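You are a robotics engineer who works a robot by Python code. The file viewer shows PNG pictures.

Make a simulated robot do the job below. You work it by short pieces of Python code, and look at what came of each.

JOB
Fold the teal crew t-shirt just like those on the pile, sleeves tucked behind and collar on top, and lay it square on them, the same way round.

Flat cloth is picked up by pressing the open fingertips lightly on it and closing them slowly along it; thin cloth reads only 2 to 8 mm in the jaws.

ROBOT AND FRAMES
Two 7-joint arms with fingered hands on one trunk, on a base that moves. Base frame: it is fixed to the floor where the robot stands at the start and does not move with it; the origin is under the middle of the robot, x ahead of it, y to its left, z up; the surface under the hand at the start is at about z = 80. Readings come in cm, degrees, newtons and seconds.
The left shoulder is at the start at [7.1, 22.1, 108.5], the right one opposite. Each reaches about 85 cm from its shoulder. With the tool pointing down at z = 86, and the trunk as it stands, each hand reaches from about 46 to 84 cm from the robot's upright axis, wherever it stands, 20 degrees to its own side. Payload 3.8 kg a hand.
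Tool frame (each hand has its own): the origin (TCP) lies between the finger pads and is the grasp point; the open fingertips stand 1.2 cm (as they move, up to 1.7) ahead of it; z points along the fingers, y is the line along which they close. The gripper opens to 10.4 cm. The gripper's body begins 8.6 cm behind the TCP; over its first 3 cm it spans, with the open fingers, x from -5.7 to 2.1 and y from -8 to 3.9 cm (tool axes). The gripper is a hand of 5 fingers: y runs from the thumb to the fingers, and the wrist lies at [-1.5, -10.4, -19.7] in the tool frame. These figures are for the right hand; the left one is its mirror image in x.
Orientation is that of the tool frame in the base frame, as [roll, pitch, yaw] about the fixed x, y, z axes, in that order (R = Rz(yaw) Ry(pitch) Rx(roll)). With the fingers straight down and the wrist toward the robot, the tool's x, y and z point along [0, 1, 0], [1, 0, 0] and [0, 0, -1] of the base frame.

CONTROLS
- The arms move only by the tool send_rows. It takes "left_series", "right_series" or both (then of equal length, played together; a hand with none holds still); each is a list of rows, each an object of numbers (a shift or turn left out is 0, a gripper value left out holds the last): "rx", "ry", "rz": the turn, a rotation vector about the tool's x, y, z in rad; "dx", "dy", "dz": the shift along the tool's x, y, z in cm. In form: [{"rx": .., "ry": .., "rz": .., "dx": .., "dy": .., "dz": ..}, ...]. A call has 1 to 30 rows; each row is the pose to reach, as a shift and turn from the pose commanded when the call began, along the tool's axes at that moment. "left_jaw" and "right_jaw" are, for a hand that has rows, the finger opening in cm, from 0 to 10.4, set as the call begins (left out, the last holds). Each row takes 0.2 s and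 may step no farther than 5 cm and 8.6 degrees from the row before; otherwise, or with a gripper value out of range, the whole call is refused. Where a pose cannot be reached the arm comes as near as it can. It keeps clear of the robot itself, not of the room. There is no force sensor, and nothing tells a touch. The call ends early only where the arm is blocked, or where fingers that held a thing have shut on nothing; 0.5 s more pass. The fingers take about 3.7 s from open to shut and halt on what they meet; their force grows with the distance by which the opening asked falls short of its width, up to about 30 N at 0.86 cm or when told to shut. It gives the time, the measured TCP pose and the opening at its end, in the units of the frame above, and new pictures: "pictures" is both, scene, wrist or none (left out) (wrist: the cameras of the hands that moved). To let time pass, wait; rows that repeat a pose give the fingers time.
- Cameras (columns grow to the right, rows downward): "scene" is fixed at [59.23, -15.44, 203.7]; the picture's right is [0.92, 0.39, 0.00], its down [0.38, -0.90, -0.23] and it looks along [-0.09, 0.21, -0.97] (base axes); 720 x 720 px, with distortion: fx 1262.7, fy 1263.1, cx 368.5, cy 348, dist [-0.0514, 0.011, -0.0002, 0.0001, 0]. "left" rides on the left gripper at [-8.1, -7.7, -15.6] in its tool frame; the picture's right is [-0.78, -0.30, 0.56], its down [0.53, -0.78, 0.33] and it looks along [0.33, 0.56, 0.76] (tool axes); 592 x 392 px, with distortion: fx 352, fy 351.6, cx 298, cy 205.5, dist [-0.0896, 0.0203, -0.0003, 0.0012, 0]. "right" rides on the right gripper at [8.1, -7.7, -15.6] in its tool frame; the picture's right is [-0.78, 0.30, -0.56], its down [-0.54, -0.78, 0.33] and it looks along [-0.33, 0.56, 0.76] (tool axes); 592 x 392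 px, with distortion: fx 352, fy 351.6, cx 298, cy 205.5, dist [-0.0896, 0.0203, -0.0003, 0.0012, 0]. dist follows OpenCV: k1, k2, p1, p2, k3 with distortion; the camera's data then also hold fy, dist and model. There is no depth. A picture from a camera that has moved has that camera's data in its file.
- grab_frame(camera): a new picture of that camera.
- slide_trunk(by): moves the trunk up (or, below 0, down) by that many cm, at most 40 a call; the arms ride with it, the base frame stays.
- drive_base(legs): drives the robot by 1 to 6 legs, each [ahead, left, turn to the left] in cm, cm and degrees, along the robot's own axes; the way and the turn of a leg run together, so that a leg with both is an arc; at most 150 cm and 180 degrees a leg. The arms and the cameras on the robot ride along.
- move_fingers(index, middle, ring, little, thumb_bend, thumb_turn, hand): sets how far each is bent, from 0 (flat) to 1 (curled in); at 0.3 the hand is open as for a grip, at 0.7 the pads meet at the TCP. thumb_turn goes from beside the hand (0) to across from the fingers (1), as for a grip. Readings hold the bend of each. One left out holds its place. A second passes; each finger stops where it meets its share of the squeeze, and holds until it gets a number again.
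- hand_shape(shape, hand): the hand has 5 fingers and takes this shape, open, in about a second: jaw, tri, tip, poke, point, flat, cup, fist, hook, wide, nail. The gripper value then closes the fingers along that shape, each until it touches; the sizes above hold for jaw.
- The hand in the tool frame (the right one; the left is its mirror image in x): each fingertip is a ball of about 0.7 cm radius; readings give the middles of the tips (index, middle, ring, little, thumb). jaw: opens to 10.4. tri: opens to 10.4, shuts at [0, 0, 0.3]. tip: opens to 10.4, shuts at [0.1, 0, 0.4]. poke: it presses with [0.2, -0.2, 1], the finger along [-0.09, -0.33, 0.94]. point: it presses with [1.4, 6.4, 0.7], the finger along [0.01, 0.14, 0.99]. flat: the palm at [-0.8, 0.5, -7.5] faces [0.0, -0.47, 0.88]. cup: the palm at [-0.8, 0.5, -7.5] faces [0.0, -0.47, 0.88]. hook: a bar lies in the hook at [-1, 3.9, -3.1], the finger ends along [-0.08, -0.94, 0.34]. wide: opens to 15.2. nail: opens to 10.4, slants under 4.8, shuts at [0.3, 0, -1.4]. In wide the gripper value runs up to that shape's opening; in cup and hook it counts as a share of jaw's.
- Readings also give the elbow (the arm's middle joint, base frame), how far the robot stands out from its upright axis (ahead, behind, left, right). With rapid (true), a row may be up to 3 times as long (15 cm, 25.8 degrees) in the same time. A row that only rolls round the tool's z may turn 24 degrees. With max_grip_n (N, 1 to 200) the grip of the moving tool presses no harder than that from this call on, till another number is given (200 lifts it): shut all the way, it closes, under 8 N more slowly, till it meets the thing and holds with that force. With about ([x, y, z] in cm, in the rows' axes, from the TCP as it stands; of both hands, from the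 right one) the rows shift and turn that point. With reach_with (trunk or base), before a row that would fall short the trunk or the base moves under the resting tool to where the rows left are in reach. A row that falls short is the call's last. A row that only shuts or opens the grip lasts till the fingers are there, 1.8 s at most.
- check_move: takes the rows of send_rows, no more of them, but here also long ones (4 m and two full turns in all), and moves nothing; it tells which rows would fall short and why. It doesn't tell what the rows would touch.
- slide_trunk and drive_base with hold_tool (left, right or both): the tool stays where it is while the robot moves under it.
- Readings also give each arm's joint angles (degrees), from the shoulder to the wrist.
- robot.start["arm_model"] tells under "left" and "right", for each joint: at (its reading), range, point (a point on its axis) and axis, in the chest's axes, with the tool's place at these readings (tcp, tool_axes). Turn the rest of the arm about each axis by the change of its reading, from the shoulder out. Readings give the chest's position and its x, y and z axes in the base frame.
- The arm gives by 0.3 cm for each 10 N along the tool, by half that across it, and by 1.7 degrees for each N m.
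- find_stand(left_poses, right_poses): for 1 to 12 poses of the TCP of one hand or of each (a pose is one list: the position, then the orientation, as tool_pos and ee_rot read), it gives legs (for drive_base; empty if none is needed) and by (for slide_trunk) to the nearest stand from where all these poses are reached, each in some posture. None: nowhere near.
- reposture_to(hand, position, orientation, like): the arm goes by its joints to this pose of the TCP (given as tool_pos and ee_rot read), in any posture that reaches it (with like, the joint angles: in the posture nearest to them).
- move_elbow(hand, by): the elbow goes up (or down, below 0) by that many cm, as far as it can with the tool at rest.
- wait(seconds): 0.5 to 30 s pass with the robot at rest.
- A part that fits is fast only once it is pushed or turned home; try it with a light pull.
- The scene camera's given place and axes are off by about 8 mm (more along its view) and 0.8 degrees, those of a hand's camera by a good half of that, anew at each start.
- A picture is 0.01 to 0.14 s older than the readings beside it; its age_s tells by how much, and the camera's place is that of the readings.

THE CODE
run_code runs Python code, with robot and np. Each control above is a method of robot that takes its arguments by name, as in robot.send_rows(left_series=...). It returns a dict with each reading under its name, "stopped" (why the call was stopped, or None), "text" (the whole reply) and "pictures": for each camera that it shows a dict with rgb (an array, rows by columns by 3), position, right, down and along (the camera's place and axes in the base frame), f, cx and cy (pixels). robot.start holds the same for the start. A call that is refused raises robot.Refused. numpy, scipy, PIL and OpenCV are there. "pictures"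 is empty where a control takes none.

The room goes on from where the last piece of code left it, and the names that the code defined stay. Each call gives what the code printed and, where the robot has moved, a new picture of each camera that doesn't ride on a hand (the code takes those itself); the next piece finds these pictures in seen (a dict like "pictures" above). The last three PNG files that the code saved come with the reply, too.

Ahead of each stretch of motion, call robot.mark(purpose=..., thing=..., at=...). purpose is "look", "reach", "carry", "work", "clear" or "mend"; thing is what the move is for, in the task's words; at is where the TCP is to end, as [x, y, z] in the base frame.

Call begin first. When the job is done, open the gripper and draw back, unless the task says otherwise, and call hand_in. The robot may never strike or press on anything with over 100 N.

Request:
begin()

```text
The code runs in /workdir/runs/start0.
time_s: 0.0
left_tool_pos: [41.76, 20.31, 105.61]
left_ee_rot: [-180.0, -0.3, 90.4]
left_gripper_width: 10.38
left_shape: jaw
left_bend: [0.3, 0.3, 0.3, 0.3, 0.3, 0.97]
left_fingertips: [[-0.59, 5.8, 0.37], [1.14, 5.9, 0.38], [2.8, 5.96, 0.03], [4.23, 5.63, -1.88], [0.08, -5.85, 0.19]]
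left_joint angles: [105.0, 69.7, -56.3, 134.7, 82.5, -99.1, 61.2]
left_elbow: [19.4, 48.61, 110.7]
right_tool_pos: [43.02, -25.15, 108.79]
right_ee_rot: [179.8, 0.0, 89.7]
right_gripper_width: 10.38
right_shape: jaw
right_bend: [0.3, 0.3, 0.3, 0.3, 0.3, 0.97]
right_fingertips: [[0.56, 5.8, 0.26], [-1.12, 5.9, 0.39], [-2.8, 5.92, -0.02], [-4.31, 5.71, -1.98], [-0.06, -5.87, 0.17]]
right_joint angles: [17.6, 114.1, 27.7, 128.1, 102.3, -72.7, 48.6]
right_elbow: [8.5, -48.2, 121.91]
trunk travel left (down, up): [-17.0, 28.7]
robot x, y, heading: [0.19, -0.38, -0.2]
stands out: [51.0, 32.0, 56.0, 56.0]
chest position: [3.2, -0.0, 109.35]
chest axes: [[0.9769, 0.0, -0.2137], [0.0, 1.0, 0.0], [0.2137, 0.0, 0.9769]]
at 0 s; pictures: scene
```

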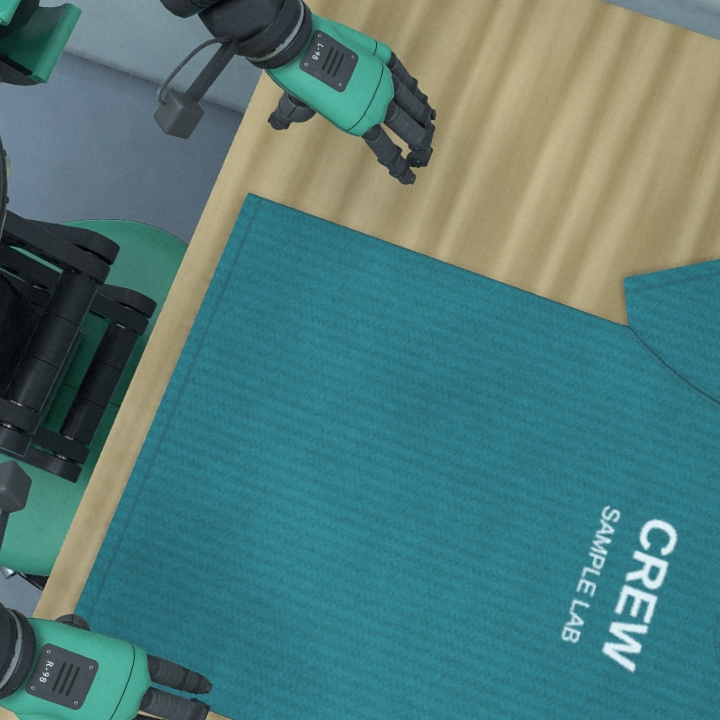

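```python
from PIL import Image
import cv2
print(robot.start.keys())
print(robot.start['arm_model'])
def save(p,name,scale=1):
    im=Image.fromarray(np.asarray(p['rgb']).astype(np.uint8))
    if scale!=1: im=im.resize((int(im.width*scale),int(im.height*scale)),Image.LANCZOS)
    im.save(name)
L=robot.grab_frame(camera='left'); R=robot.grab_frame(camera='right')
print(L.keys()); print(L['text'])
L0=L['pictures']['left']; R0=R['pictures']['right']
print({k:v for k,v in L0.items() if k!='rgb'})
print({k:v for k,v in R0.items() if k!='rgb'})
S0=robot.start['pictures']['scene']
print({k:v for k,v in S0.items() if k!='rgb'})
save(L0,'l.png',2); save(R0,'r.png',2)
```

```text
dict_keys(['stopped', 'text', 'time_s', 'left_tool_pos', 'left_ee_rot', 'left_gripper_width', 'left_shape', 'left_bend', 'left_fingertips', 'left_joint angles', 'left_elbow', 'right_tool_pos', 'right_ee_rot', 'right_gripper_width', 'right_shape', 'right_bend', 'right_fingertips', 'right_joint angles', 'right_elbow', 'trunk travel left (down, up)', 'robot x, y, heading', 'stands out', 'chest position', 'chest axes', 'pictures', 'arm_model'])
{'left': {'at': [105.03, 69.72, -56.31, 134.75, 82.48, -99.1, 61.17], 'range': [[-66.0, 170.0], [-23.0, 147.0], [-147.0, 147.0], [2.0, 144.0], [-164.0, 164.0], [-115.0, 115.0], [-172.0, 172.0]], 'point': [[3.97, 15.21, 0.02], [3.97, 22.11, 0.02], [6.9, 30.33, 0.81], [15.55, 48.65, 4.83], [19.59, 40.94, 11.4], [24.0, 21.64, 21.68], [28.17, 21.69, 18.09]], 'axis': [[0.0, -1.0, 0.0], [-0.2596, 0.0, 0.9657], [-0.3347, -0.938, -0.09], [0.7184, -0.1922, -0.6685], [-0.1974, 0.8652, -0.461], [-0.5672, -0.4843, -0.6661], [-0.7583, -0.0085, 0.6519]], 'slides': [False, False, False, False, False, False, False], 'tcp': [38.42, 20.32, 4.63], 'tool_axes': [[-0.0081, 1.0, 0.0037], [0.977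, 0.0071, 0.2133], [0.2132, 0.0053, -0.977]]}, 'right': {'at': [17.56, 114.12, 27.7, 128.12, 102.28, -72.71, 48.61], 'range': [[-66.0, 170.0], [-23.0, 147.0], [-147.0, 147.0], [2.0, 144.0], [-164.0, 164.0], [-115.0, 115.0], [-172.0, 172.0]], 'point': [[3.97, -15.21, 0.02], [3.97, -22.11, 0.02], [2.89, -30.11, 3.43], [2.48, -48.2, 13.39], [10.22, -42.49, 18.54], [24.48, -26.6, 24.97], [28.66, -26.62, 21.4]], 'axis': [[0.0, -1.0, 0.0], [-0.9533, 0.0, -0.302], [-0.1234, -0.9127, 0.3896], [-0.6872, 0.3619, 0.63], [0.6394, 0.7129, 0.288], [0.4831, -0.6639, 0.5708], [0.7611, -0.0038, -0.6486]], 'slides': [False, False, False, False, False, False, False], 'tcp': [38.97, -25.17, 7.99], 'tool_axes': [[0.0053, 1.0, 0.0004], [0.976, -0.0053, 0.2175], [0.2175, -0.0008, -0.9761]]}}
dict_keys(['stopped', 'text', 'taken', 'pictures'])
taken
{'position': array([ 34.02,  12.07, 121.1 ]), 'right': array([-0.292 , -0.7753, -0.56  ]), 'down': array([-0.7806,  0.5315, -0.3287]), 'along': array([ 0.5525,  0.3412, -0.7605]), 'f': 352.0, 'cx': 298.0, 'cy': 205.5, 'fy': 351.6, 'dist': array([-0.0896,  0.0203, -0.0003,  0.0012,  0.    ]), 'model': 'radial', 'age_s': 0.086}
{'position': array([ 35.29, -17.  , 124.25]), 'right': array([ 0.2896, -0.7772,  0.5587]), 'down': array([-0.7791, -0.5305, -0.3341]), 'along': array([ 0.556 , -0.3385, -0.7591]), 'f': 352.0, 'cx': 298.0, 'cy': 205.5, 'fy': 351.6, 'dist': array([-0.0896,  0.0203, -0.0003,  0.0012,  0.    ]), 'model': 'radial', 'age_s': 0.101}
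{'position': array([ 59.23, -15.44, 203.7 ]), 'right': array([0.9228, 0.3854, 0.    ]), 'down': array([ 0.3752, -0.8985, -0.2277]), 'along': array([-0.0878,  0.2101, -0.9737]), 'f': 1262.7, 'cx': 368.5, 'cy': 348.0, 'fy': 1263.1, 'dist': array([-0.0514,  0.011 , -0.0002,  0.0001,  0.    ]), 'model': 'radial', 'age_s': 0.101}
at 0 s; pictures: l.png, r.png
```

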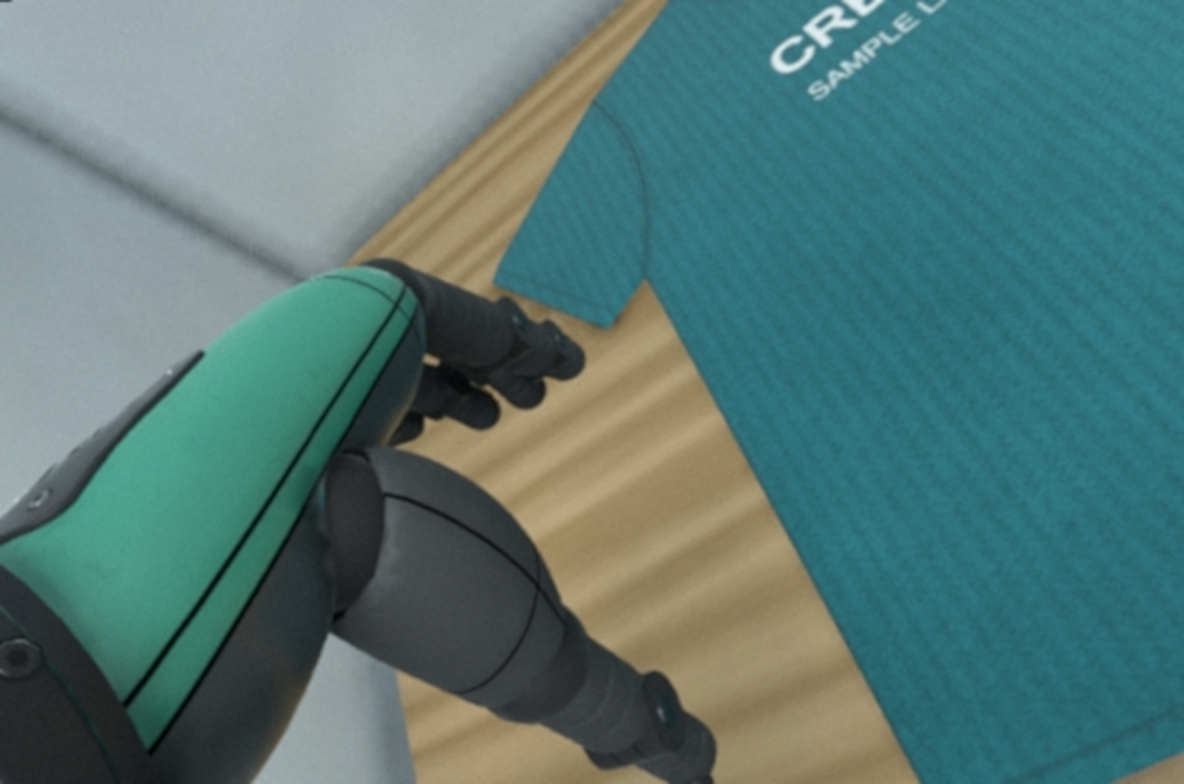

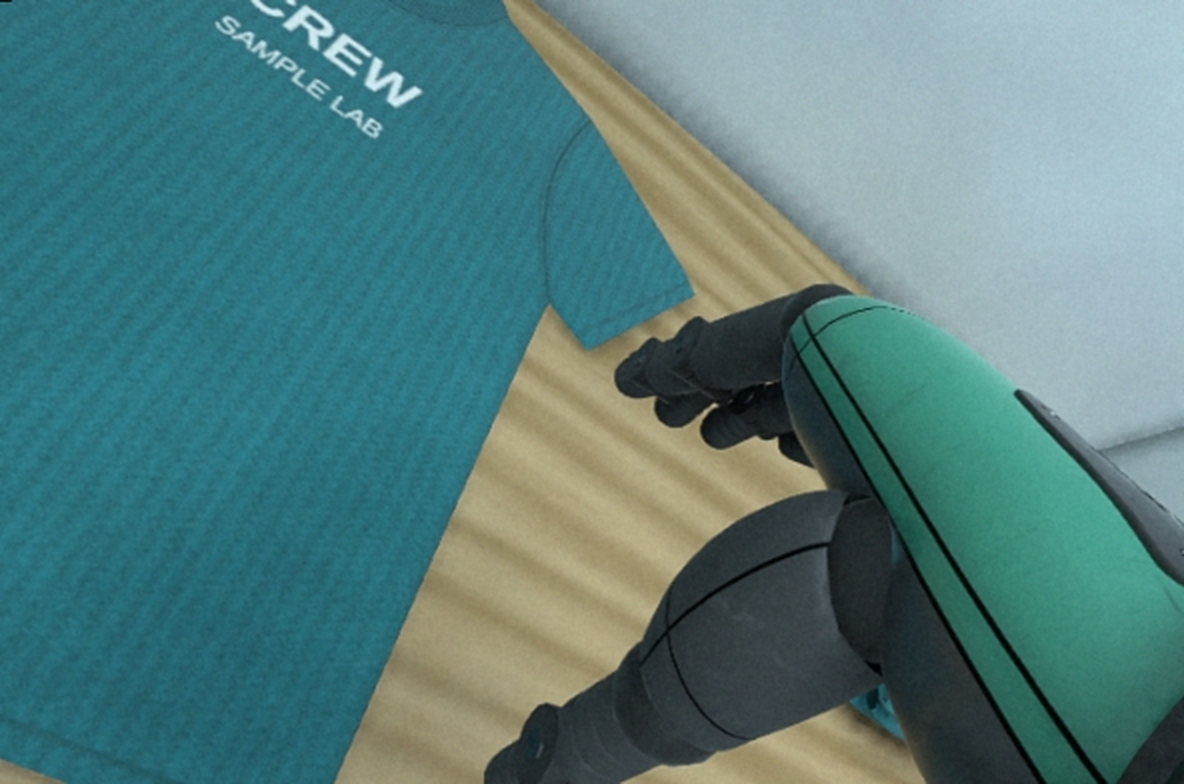

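```python
from scipy.spatial.transform import Rotation as Rot
from PIL import ImageDraw
def K_(p): return np.array([[p['f'],0,p['cx']],[0,p.get('fy',p['f']),p['cy']],[0,0,1.]])
def Rc(p): return np.array([p['right'],p['down'],p['along']],float)
def proj(p,P):
    P=np.asarray(P,float); sh=P.shape[:-1]; P=P.reshape(-1,3)
    c=(P-np.array(p['position']))@Rc(p).T
    z=np.where(c[:,2]>1e-3,c[:,2],1e-3)
    x=c[:,0]/z; y=c[:,1]/z; r2=x*x+y*y
    k1,k2,p1,p2,k3=p['dist']
    f=1+k1*r2+k2*r2**2+k3*r2**3
    xd=x*f+2*p1*x*y+p2*(r2+2*x*x); yd=y*f+p1*(r2+2*y*y)+2*p2*x*y
    uv=np.stack([p['f']*xd+p['cx'],p['fy']*yd+p['cy']],-1)
    uv[(c[:,2]<=1e-3)|(r2>2.5)]=-1e4
    return uv.reshape(sh+(2,))
def ray(p,u,v):
    n=cv2.undistortPoints(np.array([[[u,v]]],float),K_(p),np.array(p['dist'],float))[0,0]
    d=Rc(p).T@np.array([n[0],n[1],1.]); return d/np.linalg.norm(d)
def back(p,u,v,z=80.):
    d=ray(p,u,v); o=np.array(p['position']); return o+d*(z-o[2])/d[2]
def ortho(p,z=80.,xr=(10,120),yr=(-90,60),s=7,grid=True):
    # up = +x, left = +y
    xs=xr[1]-(np.arange(int((xr[1]-xr[0])*s))+.5)/s; ys=yr[1]-(np.arange(int((yr[1]-yr[0])*s))+.5)/s
    X,Y=np.meshgrid(xs,ys,indexing='ij')
    uv=proj(p,np.stack([X,Y,np.full_like(X,z)],-1)).astype(np.float32)
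    im=cv2.remap(np.asarray(p['rgb']).astype(np.uint8),uv[...,0],uv[...,1],cv2.INTER_CUBIC)
    return addgrid(im,xr,yr,s) if grid else im
def addgrid(im,xr,yr,s,step=10):
    I=Image.fromarray(im); d=ImageDraw.Draw(I,'RGBA')
    for x in range(int(np.ceil(xr[0]/step))*step,int(xr[1])+1,step):
        v=(xr[1]-x)*s; d.line([(0,v),(I.width,v)],fill=(255,255,255,70)); d.text((2,v+1),str(x),fill=(255,255,0,255))
    for y in range(int(np.ceil(yr[0]/step))*step,int(yr[1])+1,step):
        u=(yr[1]-y)*s; d.line([(u,0),(u,I.height)],fill=(255,255,255,70)); d.text((u+2,2),str(y),fill=(255,255,0,255))
    return np.array(I)
for n,p in (('os',S0),('ol',L0),('or',R0)):
    Image.fromarray(ortho(p)).save(n+'.png')
```

```text
at 0 s; pictures: os.png, ol.png, or.png
```

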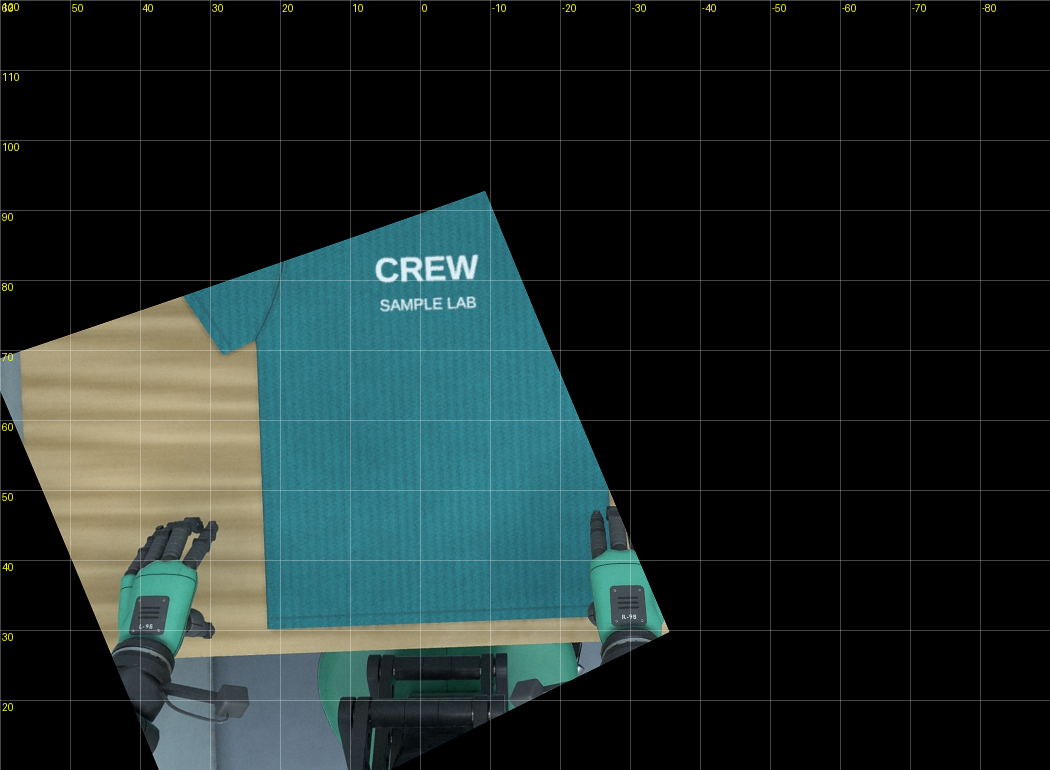

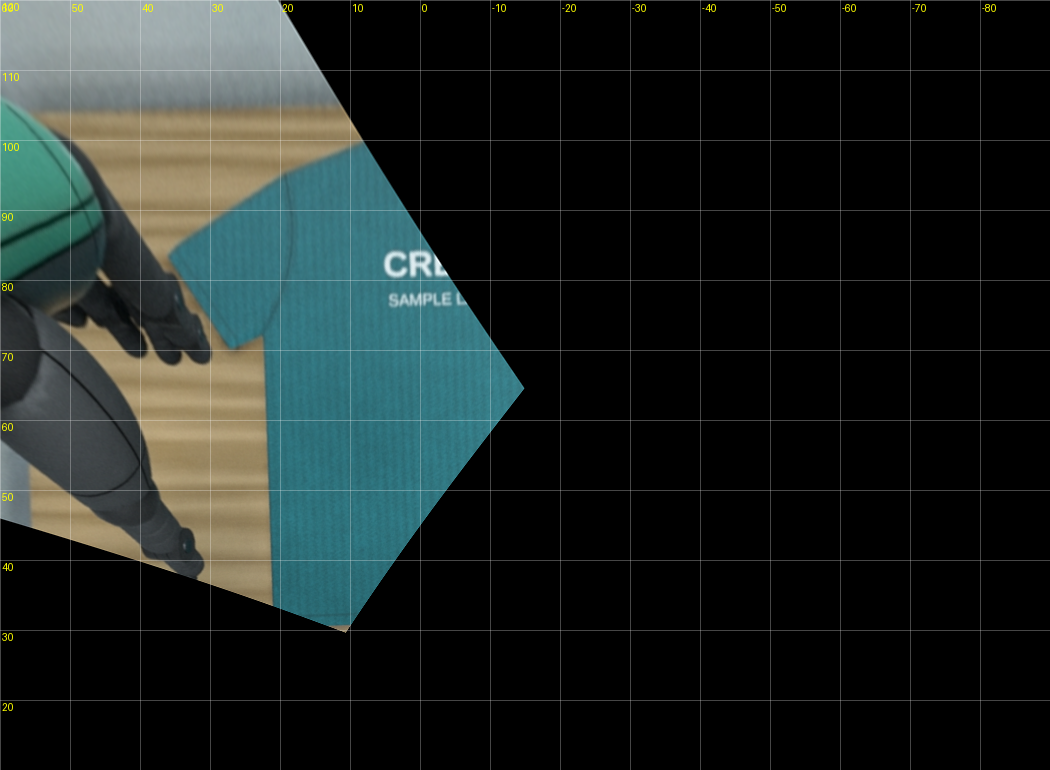

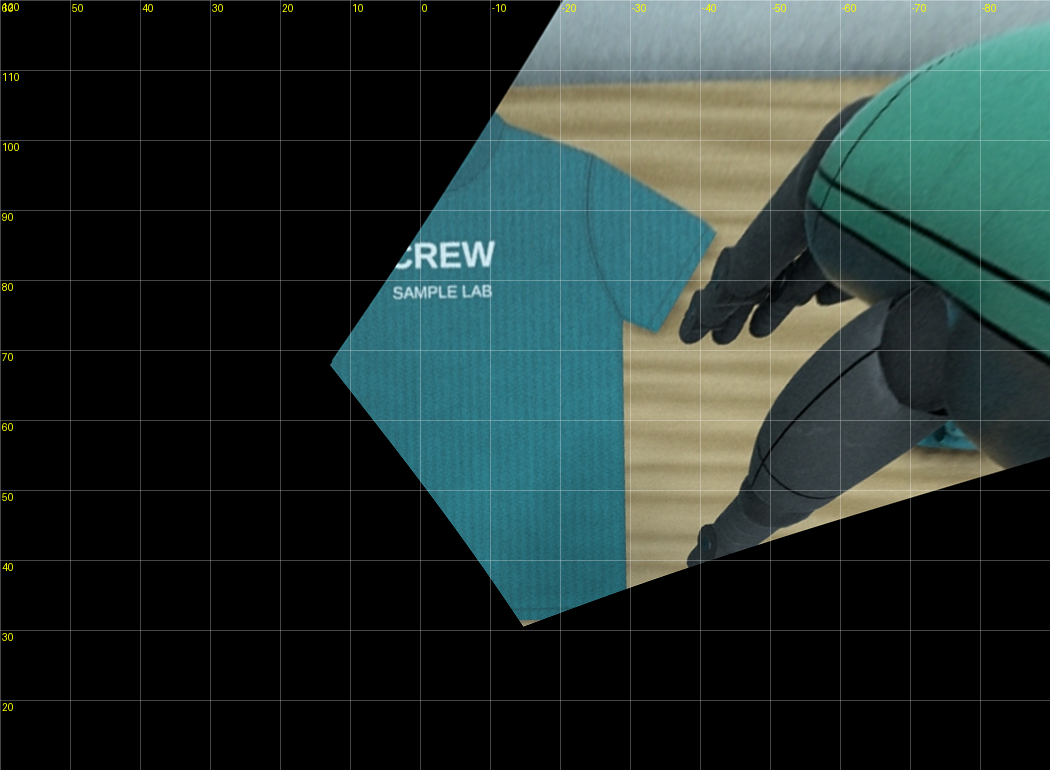

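```python
from scipy.spatial.transform import Slerp
def Reul(e): return Rot.from_euler('xyz',e,degrees=True)
RD=Rot.from_matrix(np.array([[0,1,0],[1,0,0],[0,0,-1.]]).T)
def ori(yaw=0,pitch=0,roll=0):
    # yaw about z; pitch>0: fingers lean forward (away from wrist); roll about hand's forward axis
    return Rot.from_euler('z',yaw,degrees=True)*Rot.from_euler('y',-pitch,degrees=True)*Rot.from_euler('x',roll,degrees=True)*RD
last=dict(robot.start)
cmd={h:(np.array(last[h+'_tool_pos'],float),Reul(last[h+'_ee_rot'])) for h in ('left','right')}
def sync(r,hands=('left','right')):
    for h in hands: cmd[h]=(np.array(r[h+'_tool_pos'],float),Reul(r[h+'_ee_rot']))
def torows(h,poses):
    p0,R0_=cmd[h]; rows=[]
    for p,R in poses:
        d=R0_.inv().apply(np.array(p,float)-p0); rv=(R0_.inv()*R).as_rotvec()
        rows.append(dict(dx=float(d[0]),dy=float(d[1]),dz=float(d[2]),rx=float(rv[0]),ry=float(rv[1]),rz=float(rv[2])))
    return rows
def lin(a,b,n,ease=False):
    sl=Slerp([0,1],Rot.concatenate([a[1],b[1]])); out=[]
    for i in range(1,n+1):
        t=i/n
        if ease: t=0.5*t+0.5*(3*t*t-2*t**3)
        out.append((np.array(a[0])*(1-t)+np.array(b[0])*t,sl(t)))
    return out
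def nsteps(a,b,v=4.,w=7.):
    return max(1,int(np.ceil(max(np.linalg.norm(np.array(a[0])-np.array(b[0]))/v,np.degrees((a[1].inv()*b[1]).magnitude())/w))))
def show(r):
    for k in ('stopped','time_s','left_tool_pos','left_ee_rot','left_gripper_width','left_joint angles','left_elbow','right_tool_pos','right_ee_rot','right_gripper_width','right_joint angles','right_elbow','robot x, y, heading','trunk travel left (down, up)','chest position'):
        if k in r: print(k,r[k])
def send(left=None,right=None,quiet=False,**kw):
    global last
    a={}
    if left is not None: a['left_series']=torows('left',left)
    if right is not None: a['right_series']=torows('right',right)
    r=robot.send_rows(**a,**kw); last=r
    for h,s in (('left',left),('right',right)):
        if s is not None:
            cmd[h]=(np.array(s[-1][0],float),s[-1][1])
            if r['stopped']: sync(r,(h,))
    if not quiet: show(r)
    if r['stopped']: print(r['text'])
    return r
def check(left=None,right=None,**kw):
    a={}
    if left is not None: a['left_series']=torows('left',left)
    if right is not None: a['right_series']=torows('right',right)
    r=robot.check_move(**a,**kw); print(r['text']); return r
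tgt=(np.array([47,-62,114.]),ori(-42))
P=lin(cmd['right'],tgt,nsteps(cmd['right'],tgt,3.6,6),True)
print(len(P)); r=check(right=P); print(r.keys())
```

```text
11
every row is in reach
right fingertips at the last pose, as now bent (base frame): [[51.7, -65.4, 113.8], [50.6, -66.8, 113.7], [49.5, -68.0, 114.1], [48.3, -69.0, 116.0], [42.6, -58.1, 113.9]]
dict_keys(['stopped', 'text', 'every row is in reach', 'right fingertips at the last pose, as now bent (base frame)', 'pictures'])
at 0 s; pictures: scene
```

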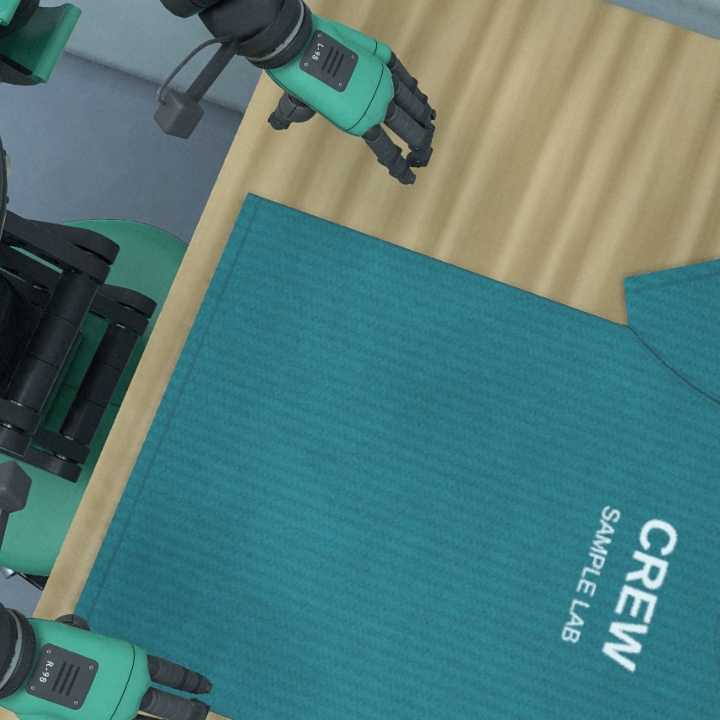

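```python
robot.mark(purpose='look',thing='the pile of folded t-shirts',at=[47,-62,114])
r=send(right=P,pictures='both')
R1=r['pictures']['right']; S1=r['pictures']['scene']
save(R1,'r.png',2); Image.fromarray(ortho(R1,xr=(20,120),yr=(-130,-10),s=8)).save('or.png')
```

```text
stopped None
time_s 2.9
left_tool_pos [41.77, 20.31, 105.59]
left_ee_rot [-180.0, -0.3, 90.4]
left_gripper_width 10.38
left_joint angles [105.0, 69.7, -56.3, 134.7, 82.4, -99.1, 61.2]
left_elbow [19.4, 48.71, 110.7]
right_tool_pos [46.98, -62.05, 114.05]
right_ee_rot [-179.9, -0.2, 48.0]
right_gripper_width 10.38
right_joint angles [15.8, 110.6, 16.8, 75.7, 87.0, -82.3, 30.9]
right_elbow [9.31, -49.12, 119.8]
robot x, y, heading [0.19, -0.38, -0.2]
trunk travel left (down, up) [-17.0, 28.7]
chest position [3.18, -0.01, 109.35]
at 3 s; pictures: scene, r.png, or.png
```

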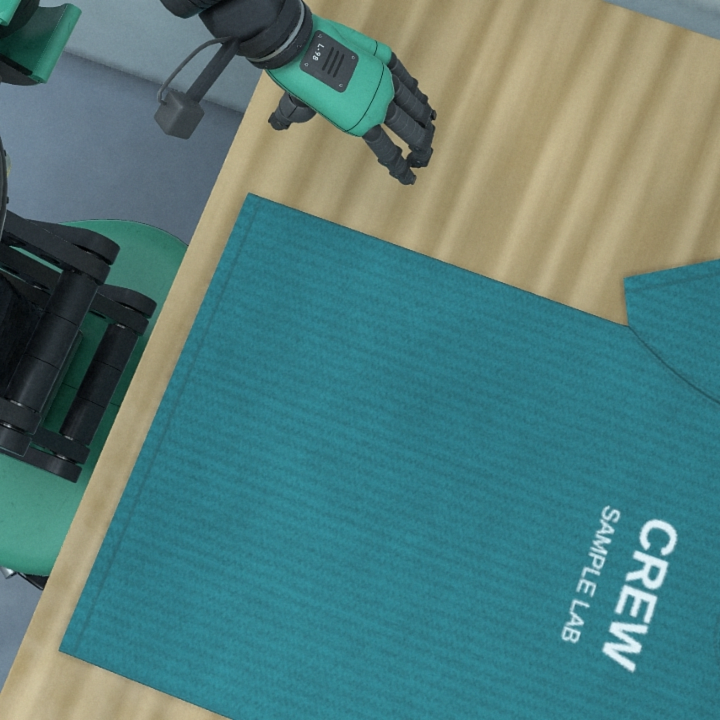

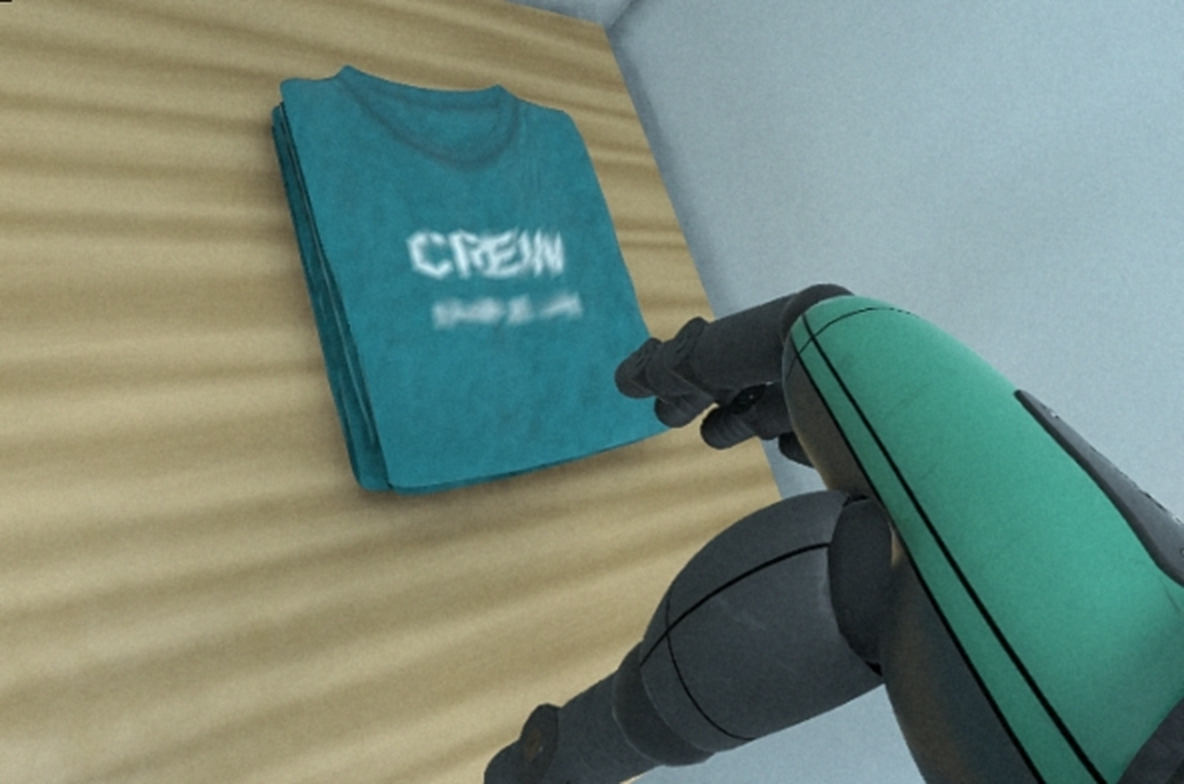

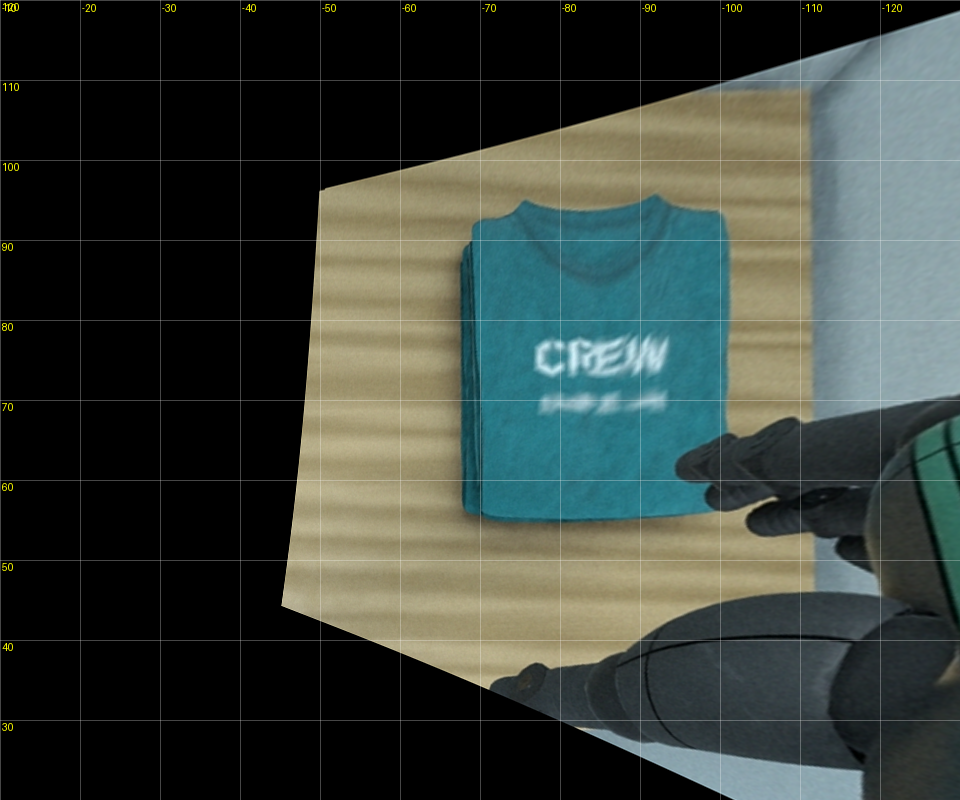

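```python
def avg(cam,n=4):
    ps=[robot.grab_frame(camera=cam)['pictures'][cam] for i in range(n)]
    p=dict(ps[-1]); p['rgb']=np.mean([np.asarray(q['rgb'],float) for q in ps],0).round().astype(np.uint8); return p
def crop(p,box,sc,name,gain=1.0,step=20):
    a=np.clip(np.asarray(p['rgb'],float)*gain,0,255).astype(np.uint8)
    im=Image.fromarray(a).crop(box).resize(((box[2]-box[0])*sc,(box[3]-box[1])*sc),Image.BICUBIC)
    d=ImageDraw.Draw(im,'RGBA')
    if step:
        for u in range((box[0]//step+1)*step,box[2],step):
            x=(u+.5-box[0])*sc; d.line([(x,0),(x,8)],fill=(255,255,0,255)); d.text((x+2,8),str(u),fill=(255,255,0,255))
        for v in range((box[1]//step+1)*step,box[3],step):
            y=(v+.5-box[1])*sc; d.line([(0,y),(8,y)],fill=(255,255,0,255)); d.text((10,y-4),str(v),fill=(255,255,0,255))
    im.save(name)
R1=avg('right',6); L1=avg('left',6); S1=avg('scene',4)
crop(R1,(115,15,355,265),5,'a.png',1.5)
Image.fromarray(ortho(R1,z=84.5,xr=(45,100),yr=(-110,-55),s=18)).save('b.png')
```

```text
at 3 s; pictures: a.png, b.png
```

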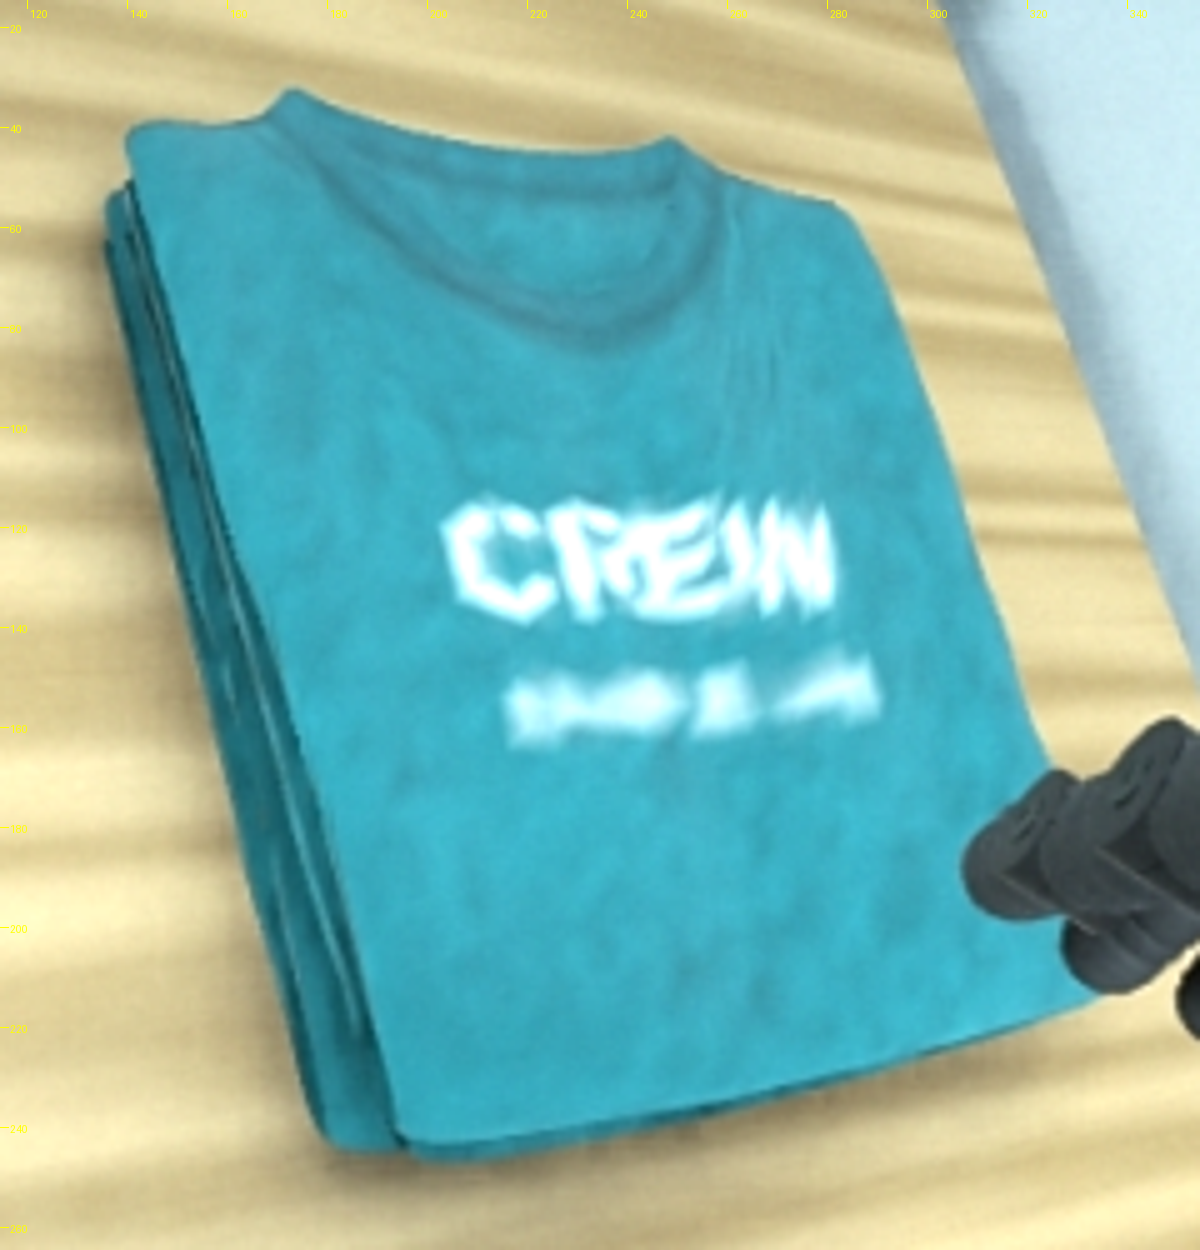

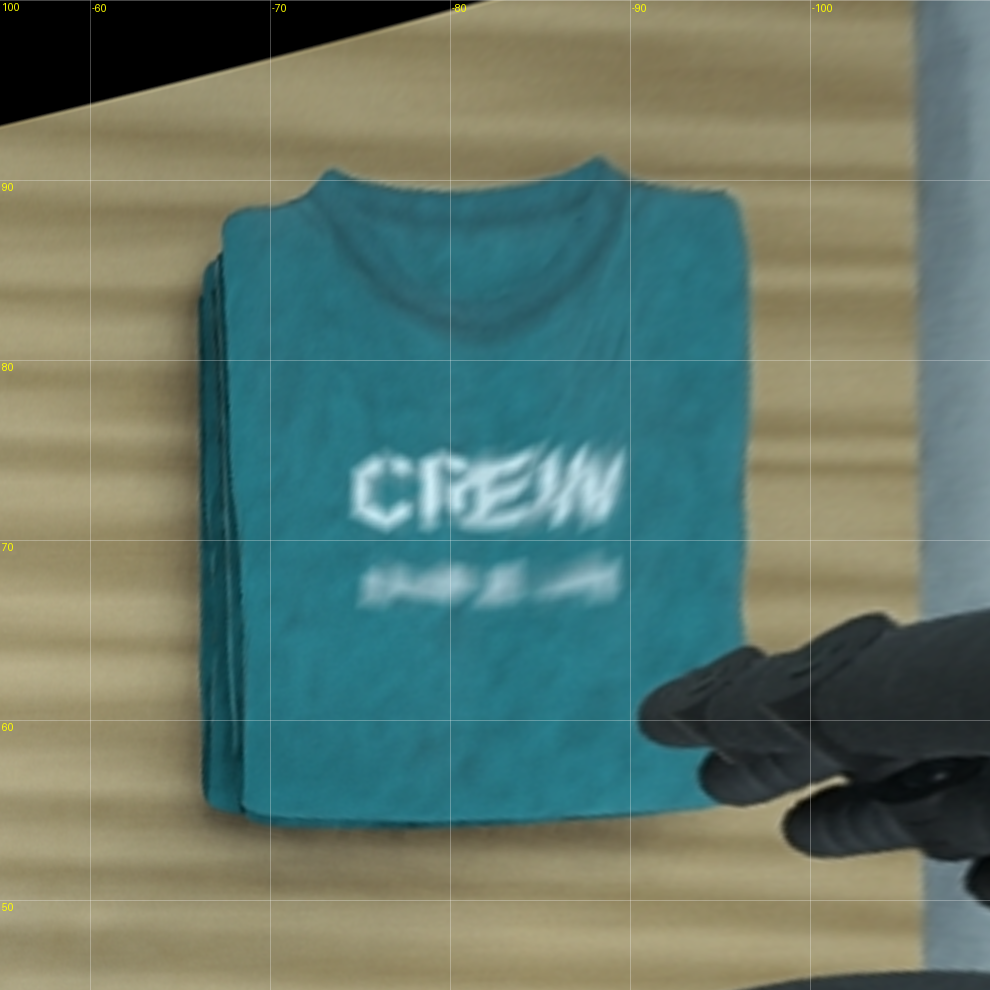

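```python
crop(S1,(540,240,720,700),3,'a.png',1.2)
crop(L1,(230,0,490,180),4,'b.png',1.2)
crop(R0,(90,0,370,190),4,'c.png',1.2)
```

```text
at 3 s; pictures: a.png, b.png, c.png
```

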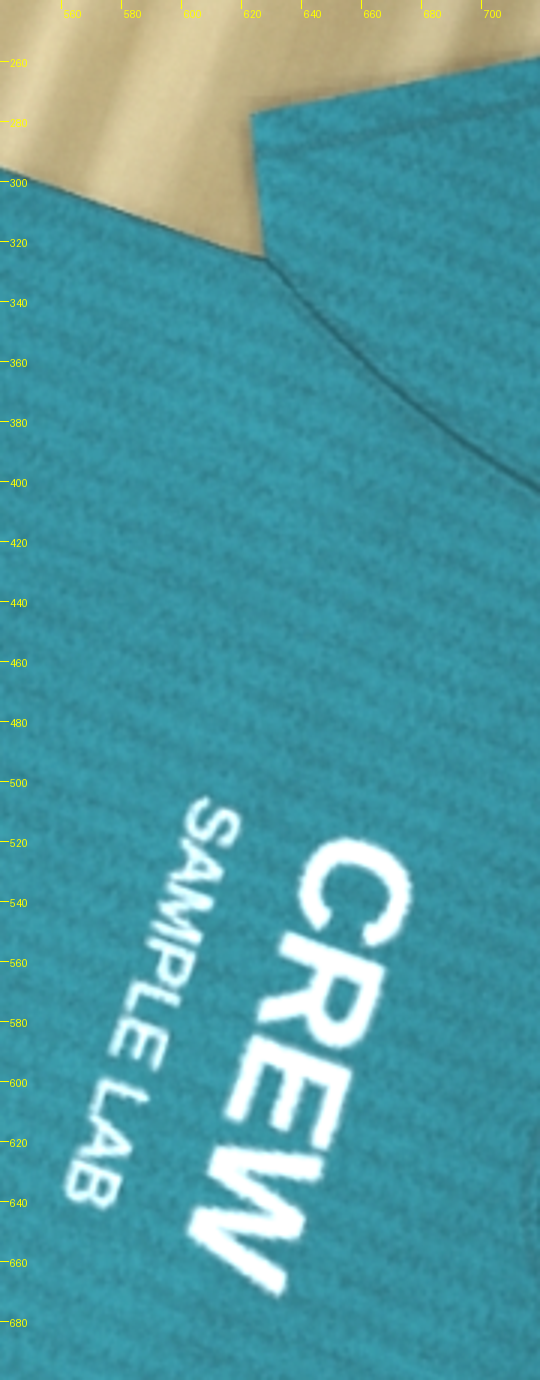

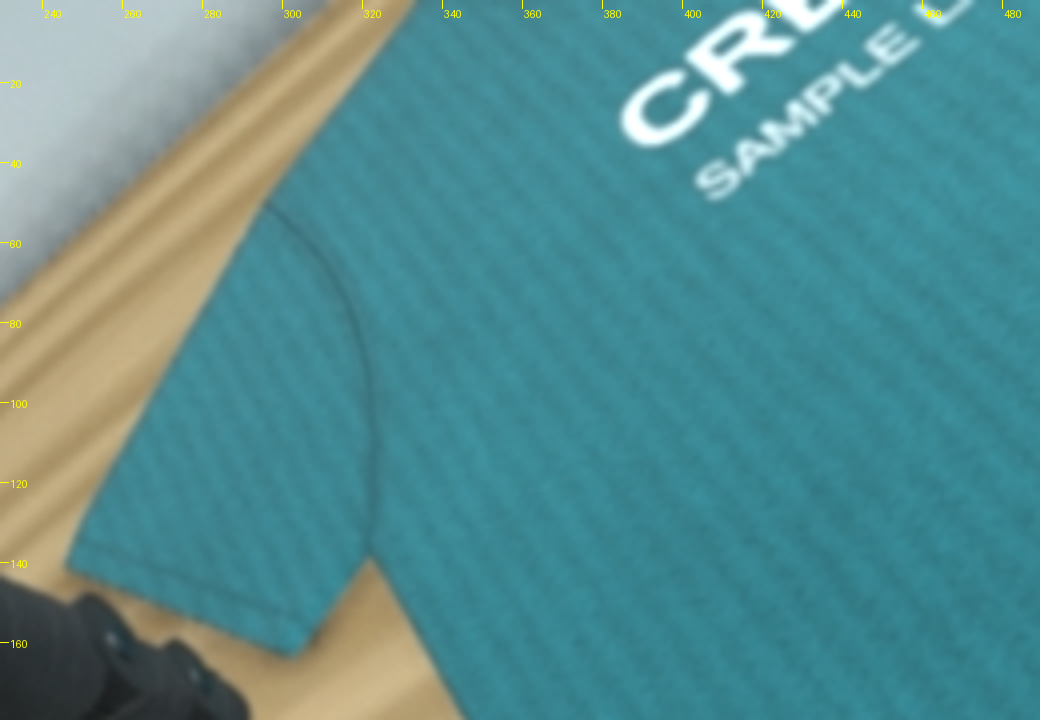

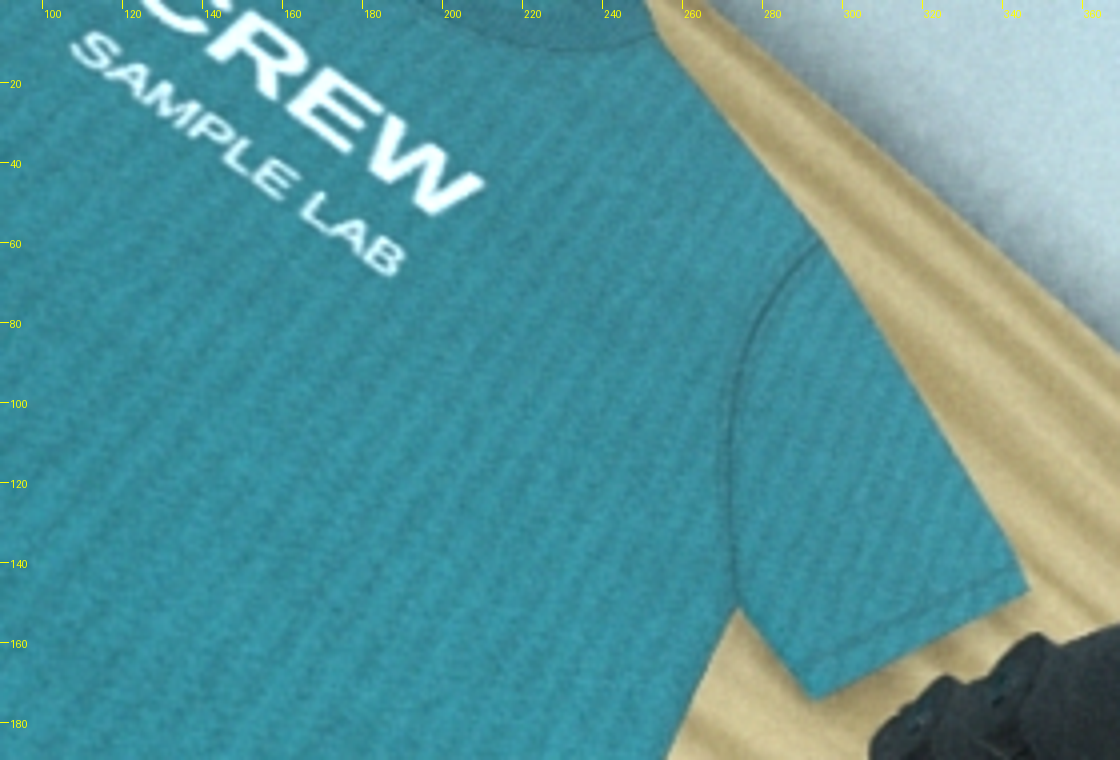

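```python
from scipy.optimize import least_squares
def adj(p,d):
    q=dict(p); R=Rot.from_rotvec(np.radians(d[3:6]))
    q['position']=np.array(p['position'])+d[:3]
    for k in ('right','down','along'): q[k]=R.apply(p[k])
    return q
# print correspondences by matching ortho patches
def gray(im): return im.astype(np.float32)[...,0]
xr=(70,92); yr=(-16,12); s=12
oS=gray(ortho(S1,80.3,xr,yr,s,False))
corr={'L':[], 'R':[]}
for nm,p,pts in (('L',L1,[(76.4,4.2),(76.4,1.0),(81.3,4.5),(76.4,-1)]),('R',R0,[(76.5,3.5),(76.5,-1),(76.7,-6.5),(81.6,-6),(81.6,-1)])):
    oo=gray(ortho(p,80.3,xr,yr,s,False))
    for x,y in pts:
        v=int((xr[1]-x)*s); u=int((yr[1]-y)*s); h=22 if x<80 else 26
        T=cv2.GaussianBlur(oS,(0,0),1.5)[v-h:v+h,u-h:u+h]
        v0=max(0,v-h-40);u0=max(0,u-h-10)
        m=cv2.matchTemplate(oo[v0:v+h+10,u0:u+h+45],T,cv2.TM_CCOEFF_NORMED)
        j,i=np.unravel_index(m.argmax(),m.shape); dv=v0+j-(v-h); du=u0+i-(u-h)
        print(nm,x,y,round(float(m.max()),2),-dv/s,-du/s)
        if m.max()>0.7: corr[nm].append((proj(S1,[x,y,80.3]),proj(p,[x-dv/s,y-du/s,80.3])))
def edgepts(p,a,b,n=12,w=6):
    im=np.asarray(p['rgb'],np.float32); f=im[...,0]-im[...,2]
    a=np.array(a,float);b=np.array(b,float);t=(b-a)/np.linalg.norm(b-a);nn=np.array([-t[1],t[0]]);out=[]
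    from scipy.ndimage import map_coordinates
    for k in np.linspace(0.05,0.95,n):
        c=a+(b-a)*k; ss=np.arange(-w,w+.01,.1)
        v=np.mean([map_coordinates(f,[(c[1]+ss*nn[1]+o*t[1]),(c[0]+ss*nn[0]+o*t[0])],order=1,mode='nearest') for o in(-1,0,1)],0)
        mid=(v[:10].mean()+v[-10:].mean())/2
        out.append(c+ss[np.argmin(abs(v-mid))]*nn)
    return np.array(out)
E=[('S','left',edgepts(S1,(249,193),(629,325))),('S','hem',edgepts(S1,(249,193),(59,650))),('S','right',edgepts(S1,(59,650),(232,718),6)),
   ('L','left',edgepts(L1,(322,138),(459,391))),('L','hem',edgepts(L1,(545,391),(591,375),4)),
   ('R','right',edgepts(R0,(274,151),(167,391))),('R','hem',edgepts(R0,(1,381),(26,391),3,4))]
cams={'S':S1,'L':L1,'R':R0}
# shirt frame: origin hem middle; a along, b left
PT=[('S','arm',1,(628,325.5)),('L','arm',1,(321.5,137.5)),('R','arm',-1,(273.8,151)),('L','sh',1,(295,50)),('R','sh',-1,(294.8,59)),
    ('L','tip',1,(245.3,141)),('R','tip',-1,(346.5,147)),('L','low',1,(303.5,163.5)),('R','low',-1,(293,174.5)),('S','low',1,(623,277)),('R','neck',-1,(253.5,8.5))]
names=['arm','sh','tip','low','neck']
def unpack(x):
    C={k:adj(cams[k],x[6*i:6*i+6]) for i,k in enumerate('SLR')}
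    z,ox,oy,th,hw,zs=x[18:24]; return C,z,ox,oy,th,hw,zs,dict(zip(names,x[24:].reshape(-1,2)))
def res(x):
    C,z,ox,oy,th,hw,zs,Q=unpack(x); r=[]
    r+=list(x[0:3]/[.6,.6,1.0])+list(x[3:6]/.5)+list(x[6:9]/.35)+list(x[9:12]/.35)+list(x[12:15]/.35)+list(x[15:18]/.35)+[(z-80.3)/1.0,zs/1.]
    ca,sa=np.cos(th),np.sin(th)
    def loc(P): d=P[:2]-[ox,oy]; return np.array([ca*d[0]+sa*d[1],-sa*d[0]+ca*d[1]])
    for c,e,pts in E:
        for u,v in pts:
            l=loc(back(C[c],u,v,z)); w=hw+(Q['arm'][1]-hw)*l[0]/Q['arm'][0]
            r.append((l[0] if e=='hem' else l[1]-w if e=='left' else l[1]+w)/0.2)
    for c,n,sg,(u,v) in PT:
        l=loc(back(C[c],u,v,z+(zs if n in('tip','low') else 0))); r+=list((l-Q[n]*[1,sg])/0.2)
    for c in 'LR':
        for a,b in corr[c]: r+=list((back(C['S'],*a,z)-back(C[c],*b,z))[:2]/0.12)
    return np.array(r)
x0=np.r_[np.zeros(18),80.3,31,-3,0.03,25,0,41,25,65,22,54,39,40,31,70,9]
o=least_squares(res,x0); C,z,ox,oy,th,hw,zs,Q=unpack(o.x)
cov=np.linalg.inv(o.jac.T@o.jac)
print(np.round(o.x[:18].reshape(3,6),2)); print('z',z,'o',ox,oy,np.degrees(th),hw,zs,Q,'sd',np.sqrt(np.diag(cov))[18:24],'cost',o.cost,len(o.fun))
dS=o.x[:6].copy()
print('table left edge',[back(C['S'],u,v,z-.2).round(1) for u,v in((612,2),(718,34))],'front',[back(C['S'],u,v,z-.2).round(1) for u,v in((262,72),(2,688))])
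```

```text
L 76.4 4.2 0.98 0.5 -1.1666666666666667
L 76.4 1.0 0.99 0.4166666666666667 -1.1666666666666667
L 81.3 4.5 0.99 0.5 -1.1666666666666667
L 76.4 -1 0.99 0.4166666666666667 -1.1666666666666667
R 76.5 3.5 0.97 1.5 -2.0
R 76.5 -1 0.97 1.5 -2.0833333333333335
R 76.7 -6.5 0.98 1.4166666666666667 -2.25
R 81.6 -6 0.98 1.5833333333333333 -2.3333333333333335
R 81.6 -1 0.98 1.6666666666666667 -2.1666666666666665
[[ 0.02 -0.41  0.81 -0.49  0.03 -0.56]
 [-0.1  -0.18  0.22 -0.21 -0.09 -0.26]
 [ 0.09  0.33 -0.39  0.11  0.3   0.54]]
z 80.86047485631913 o 31.13103629155814 -4.197127163245044 1.6350293658397737 24.624100738723953 0.07857590939543994 {'arm': array([41.26367329, 24.74167552]), 'sh': array([63.96164687, 21.037266  ]), 'tip': array([52.61558892, 37.79451818]), 'low': array([39.26058134, 29.42132398]), 'neck': array([68.3278841 ,  9.13191538])} sd [0.52484617 0.31313378 0.2820629  0.00409287 0.23814758 0.32709644] cost 7.920297871608108 121
table left edge [array([58.2, 55.1, 80.7]), array([70. , 55.9, 80.7])] front [array([26.5, 33.4, 80.7]), array([ 28.3, -34.2,  80.7])]
at 3 s; pictures: none, as the robot has not moved
```

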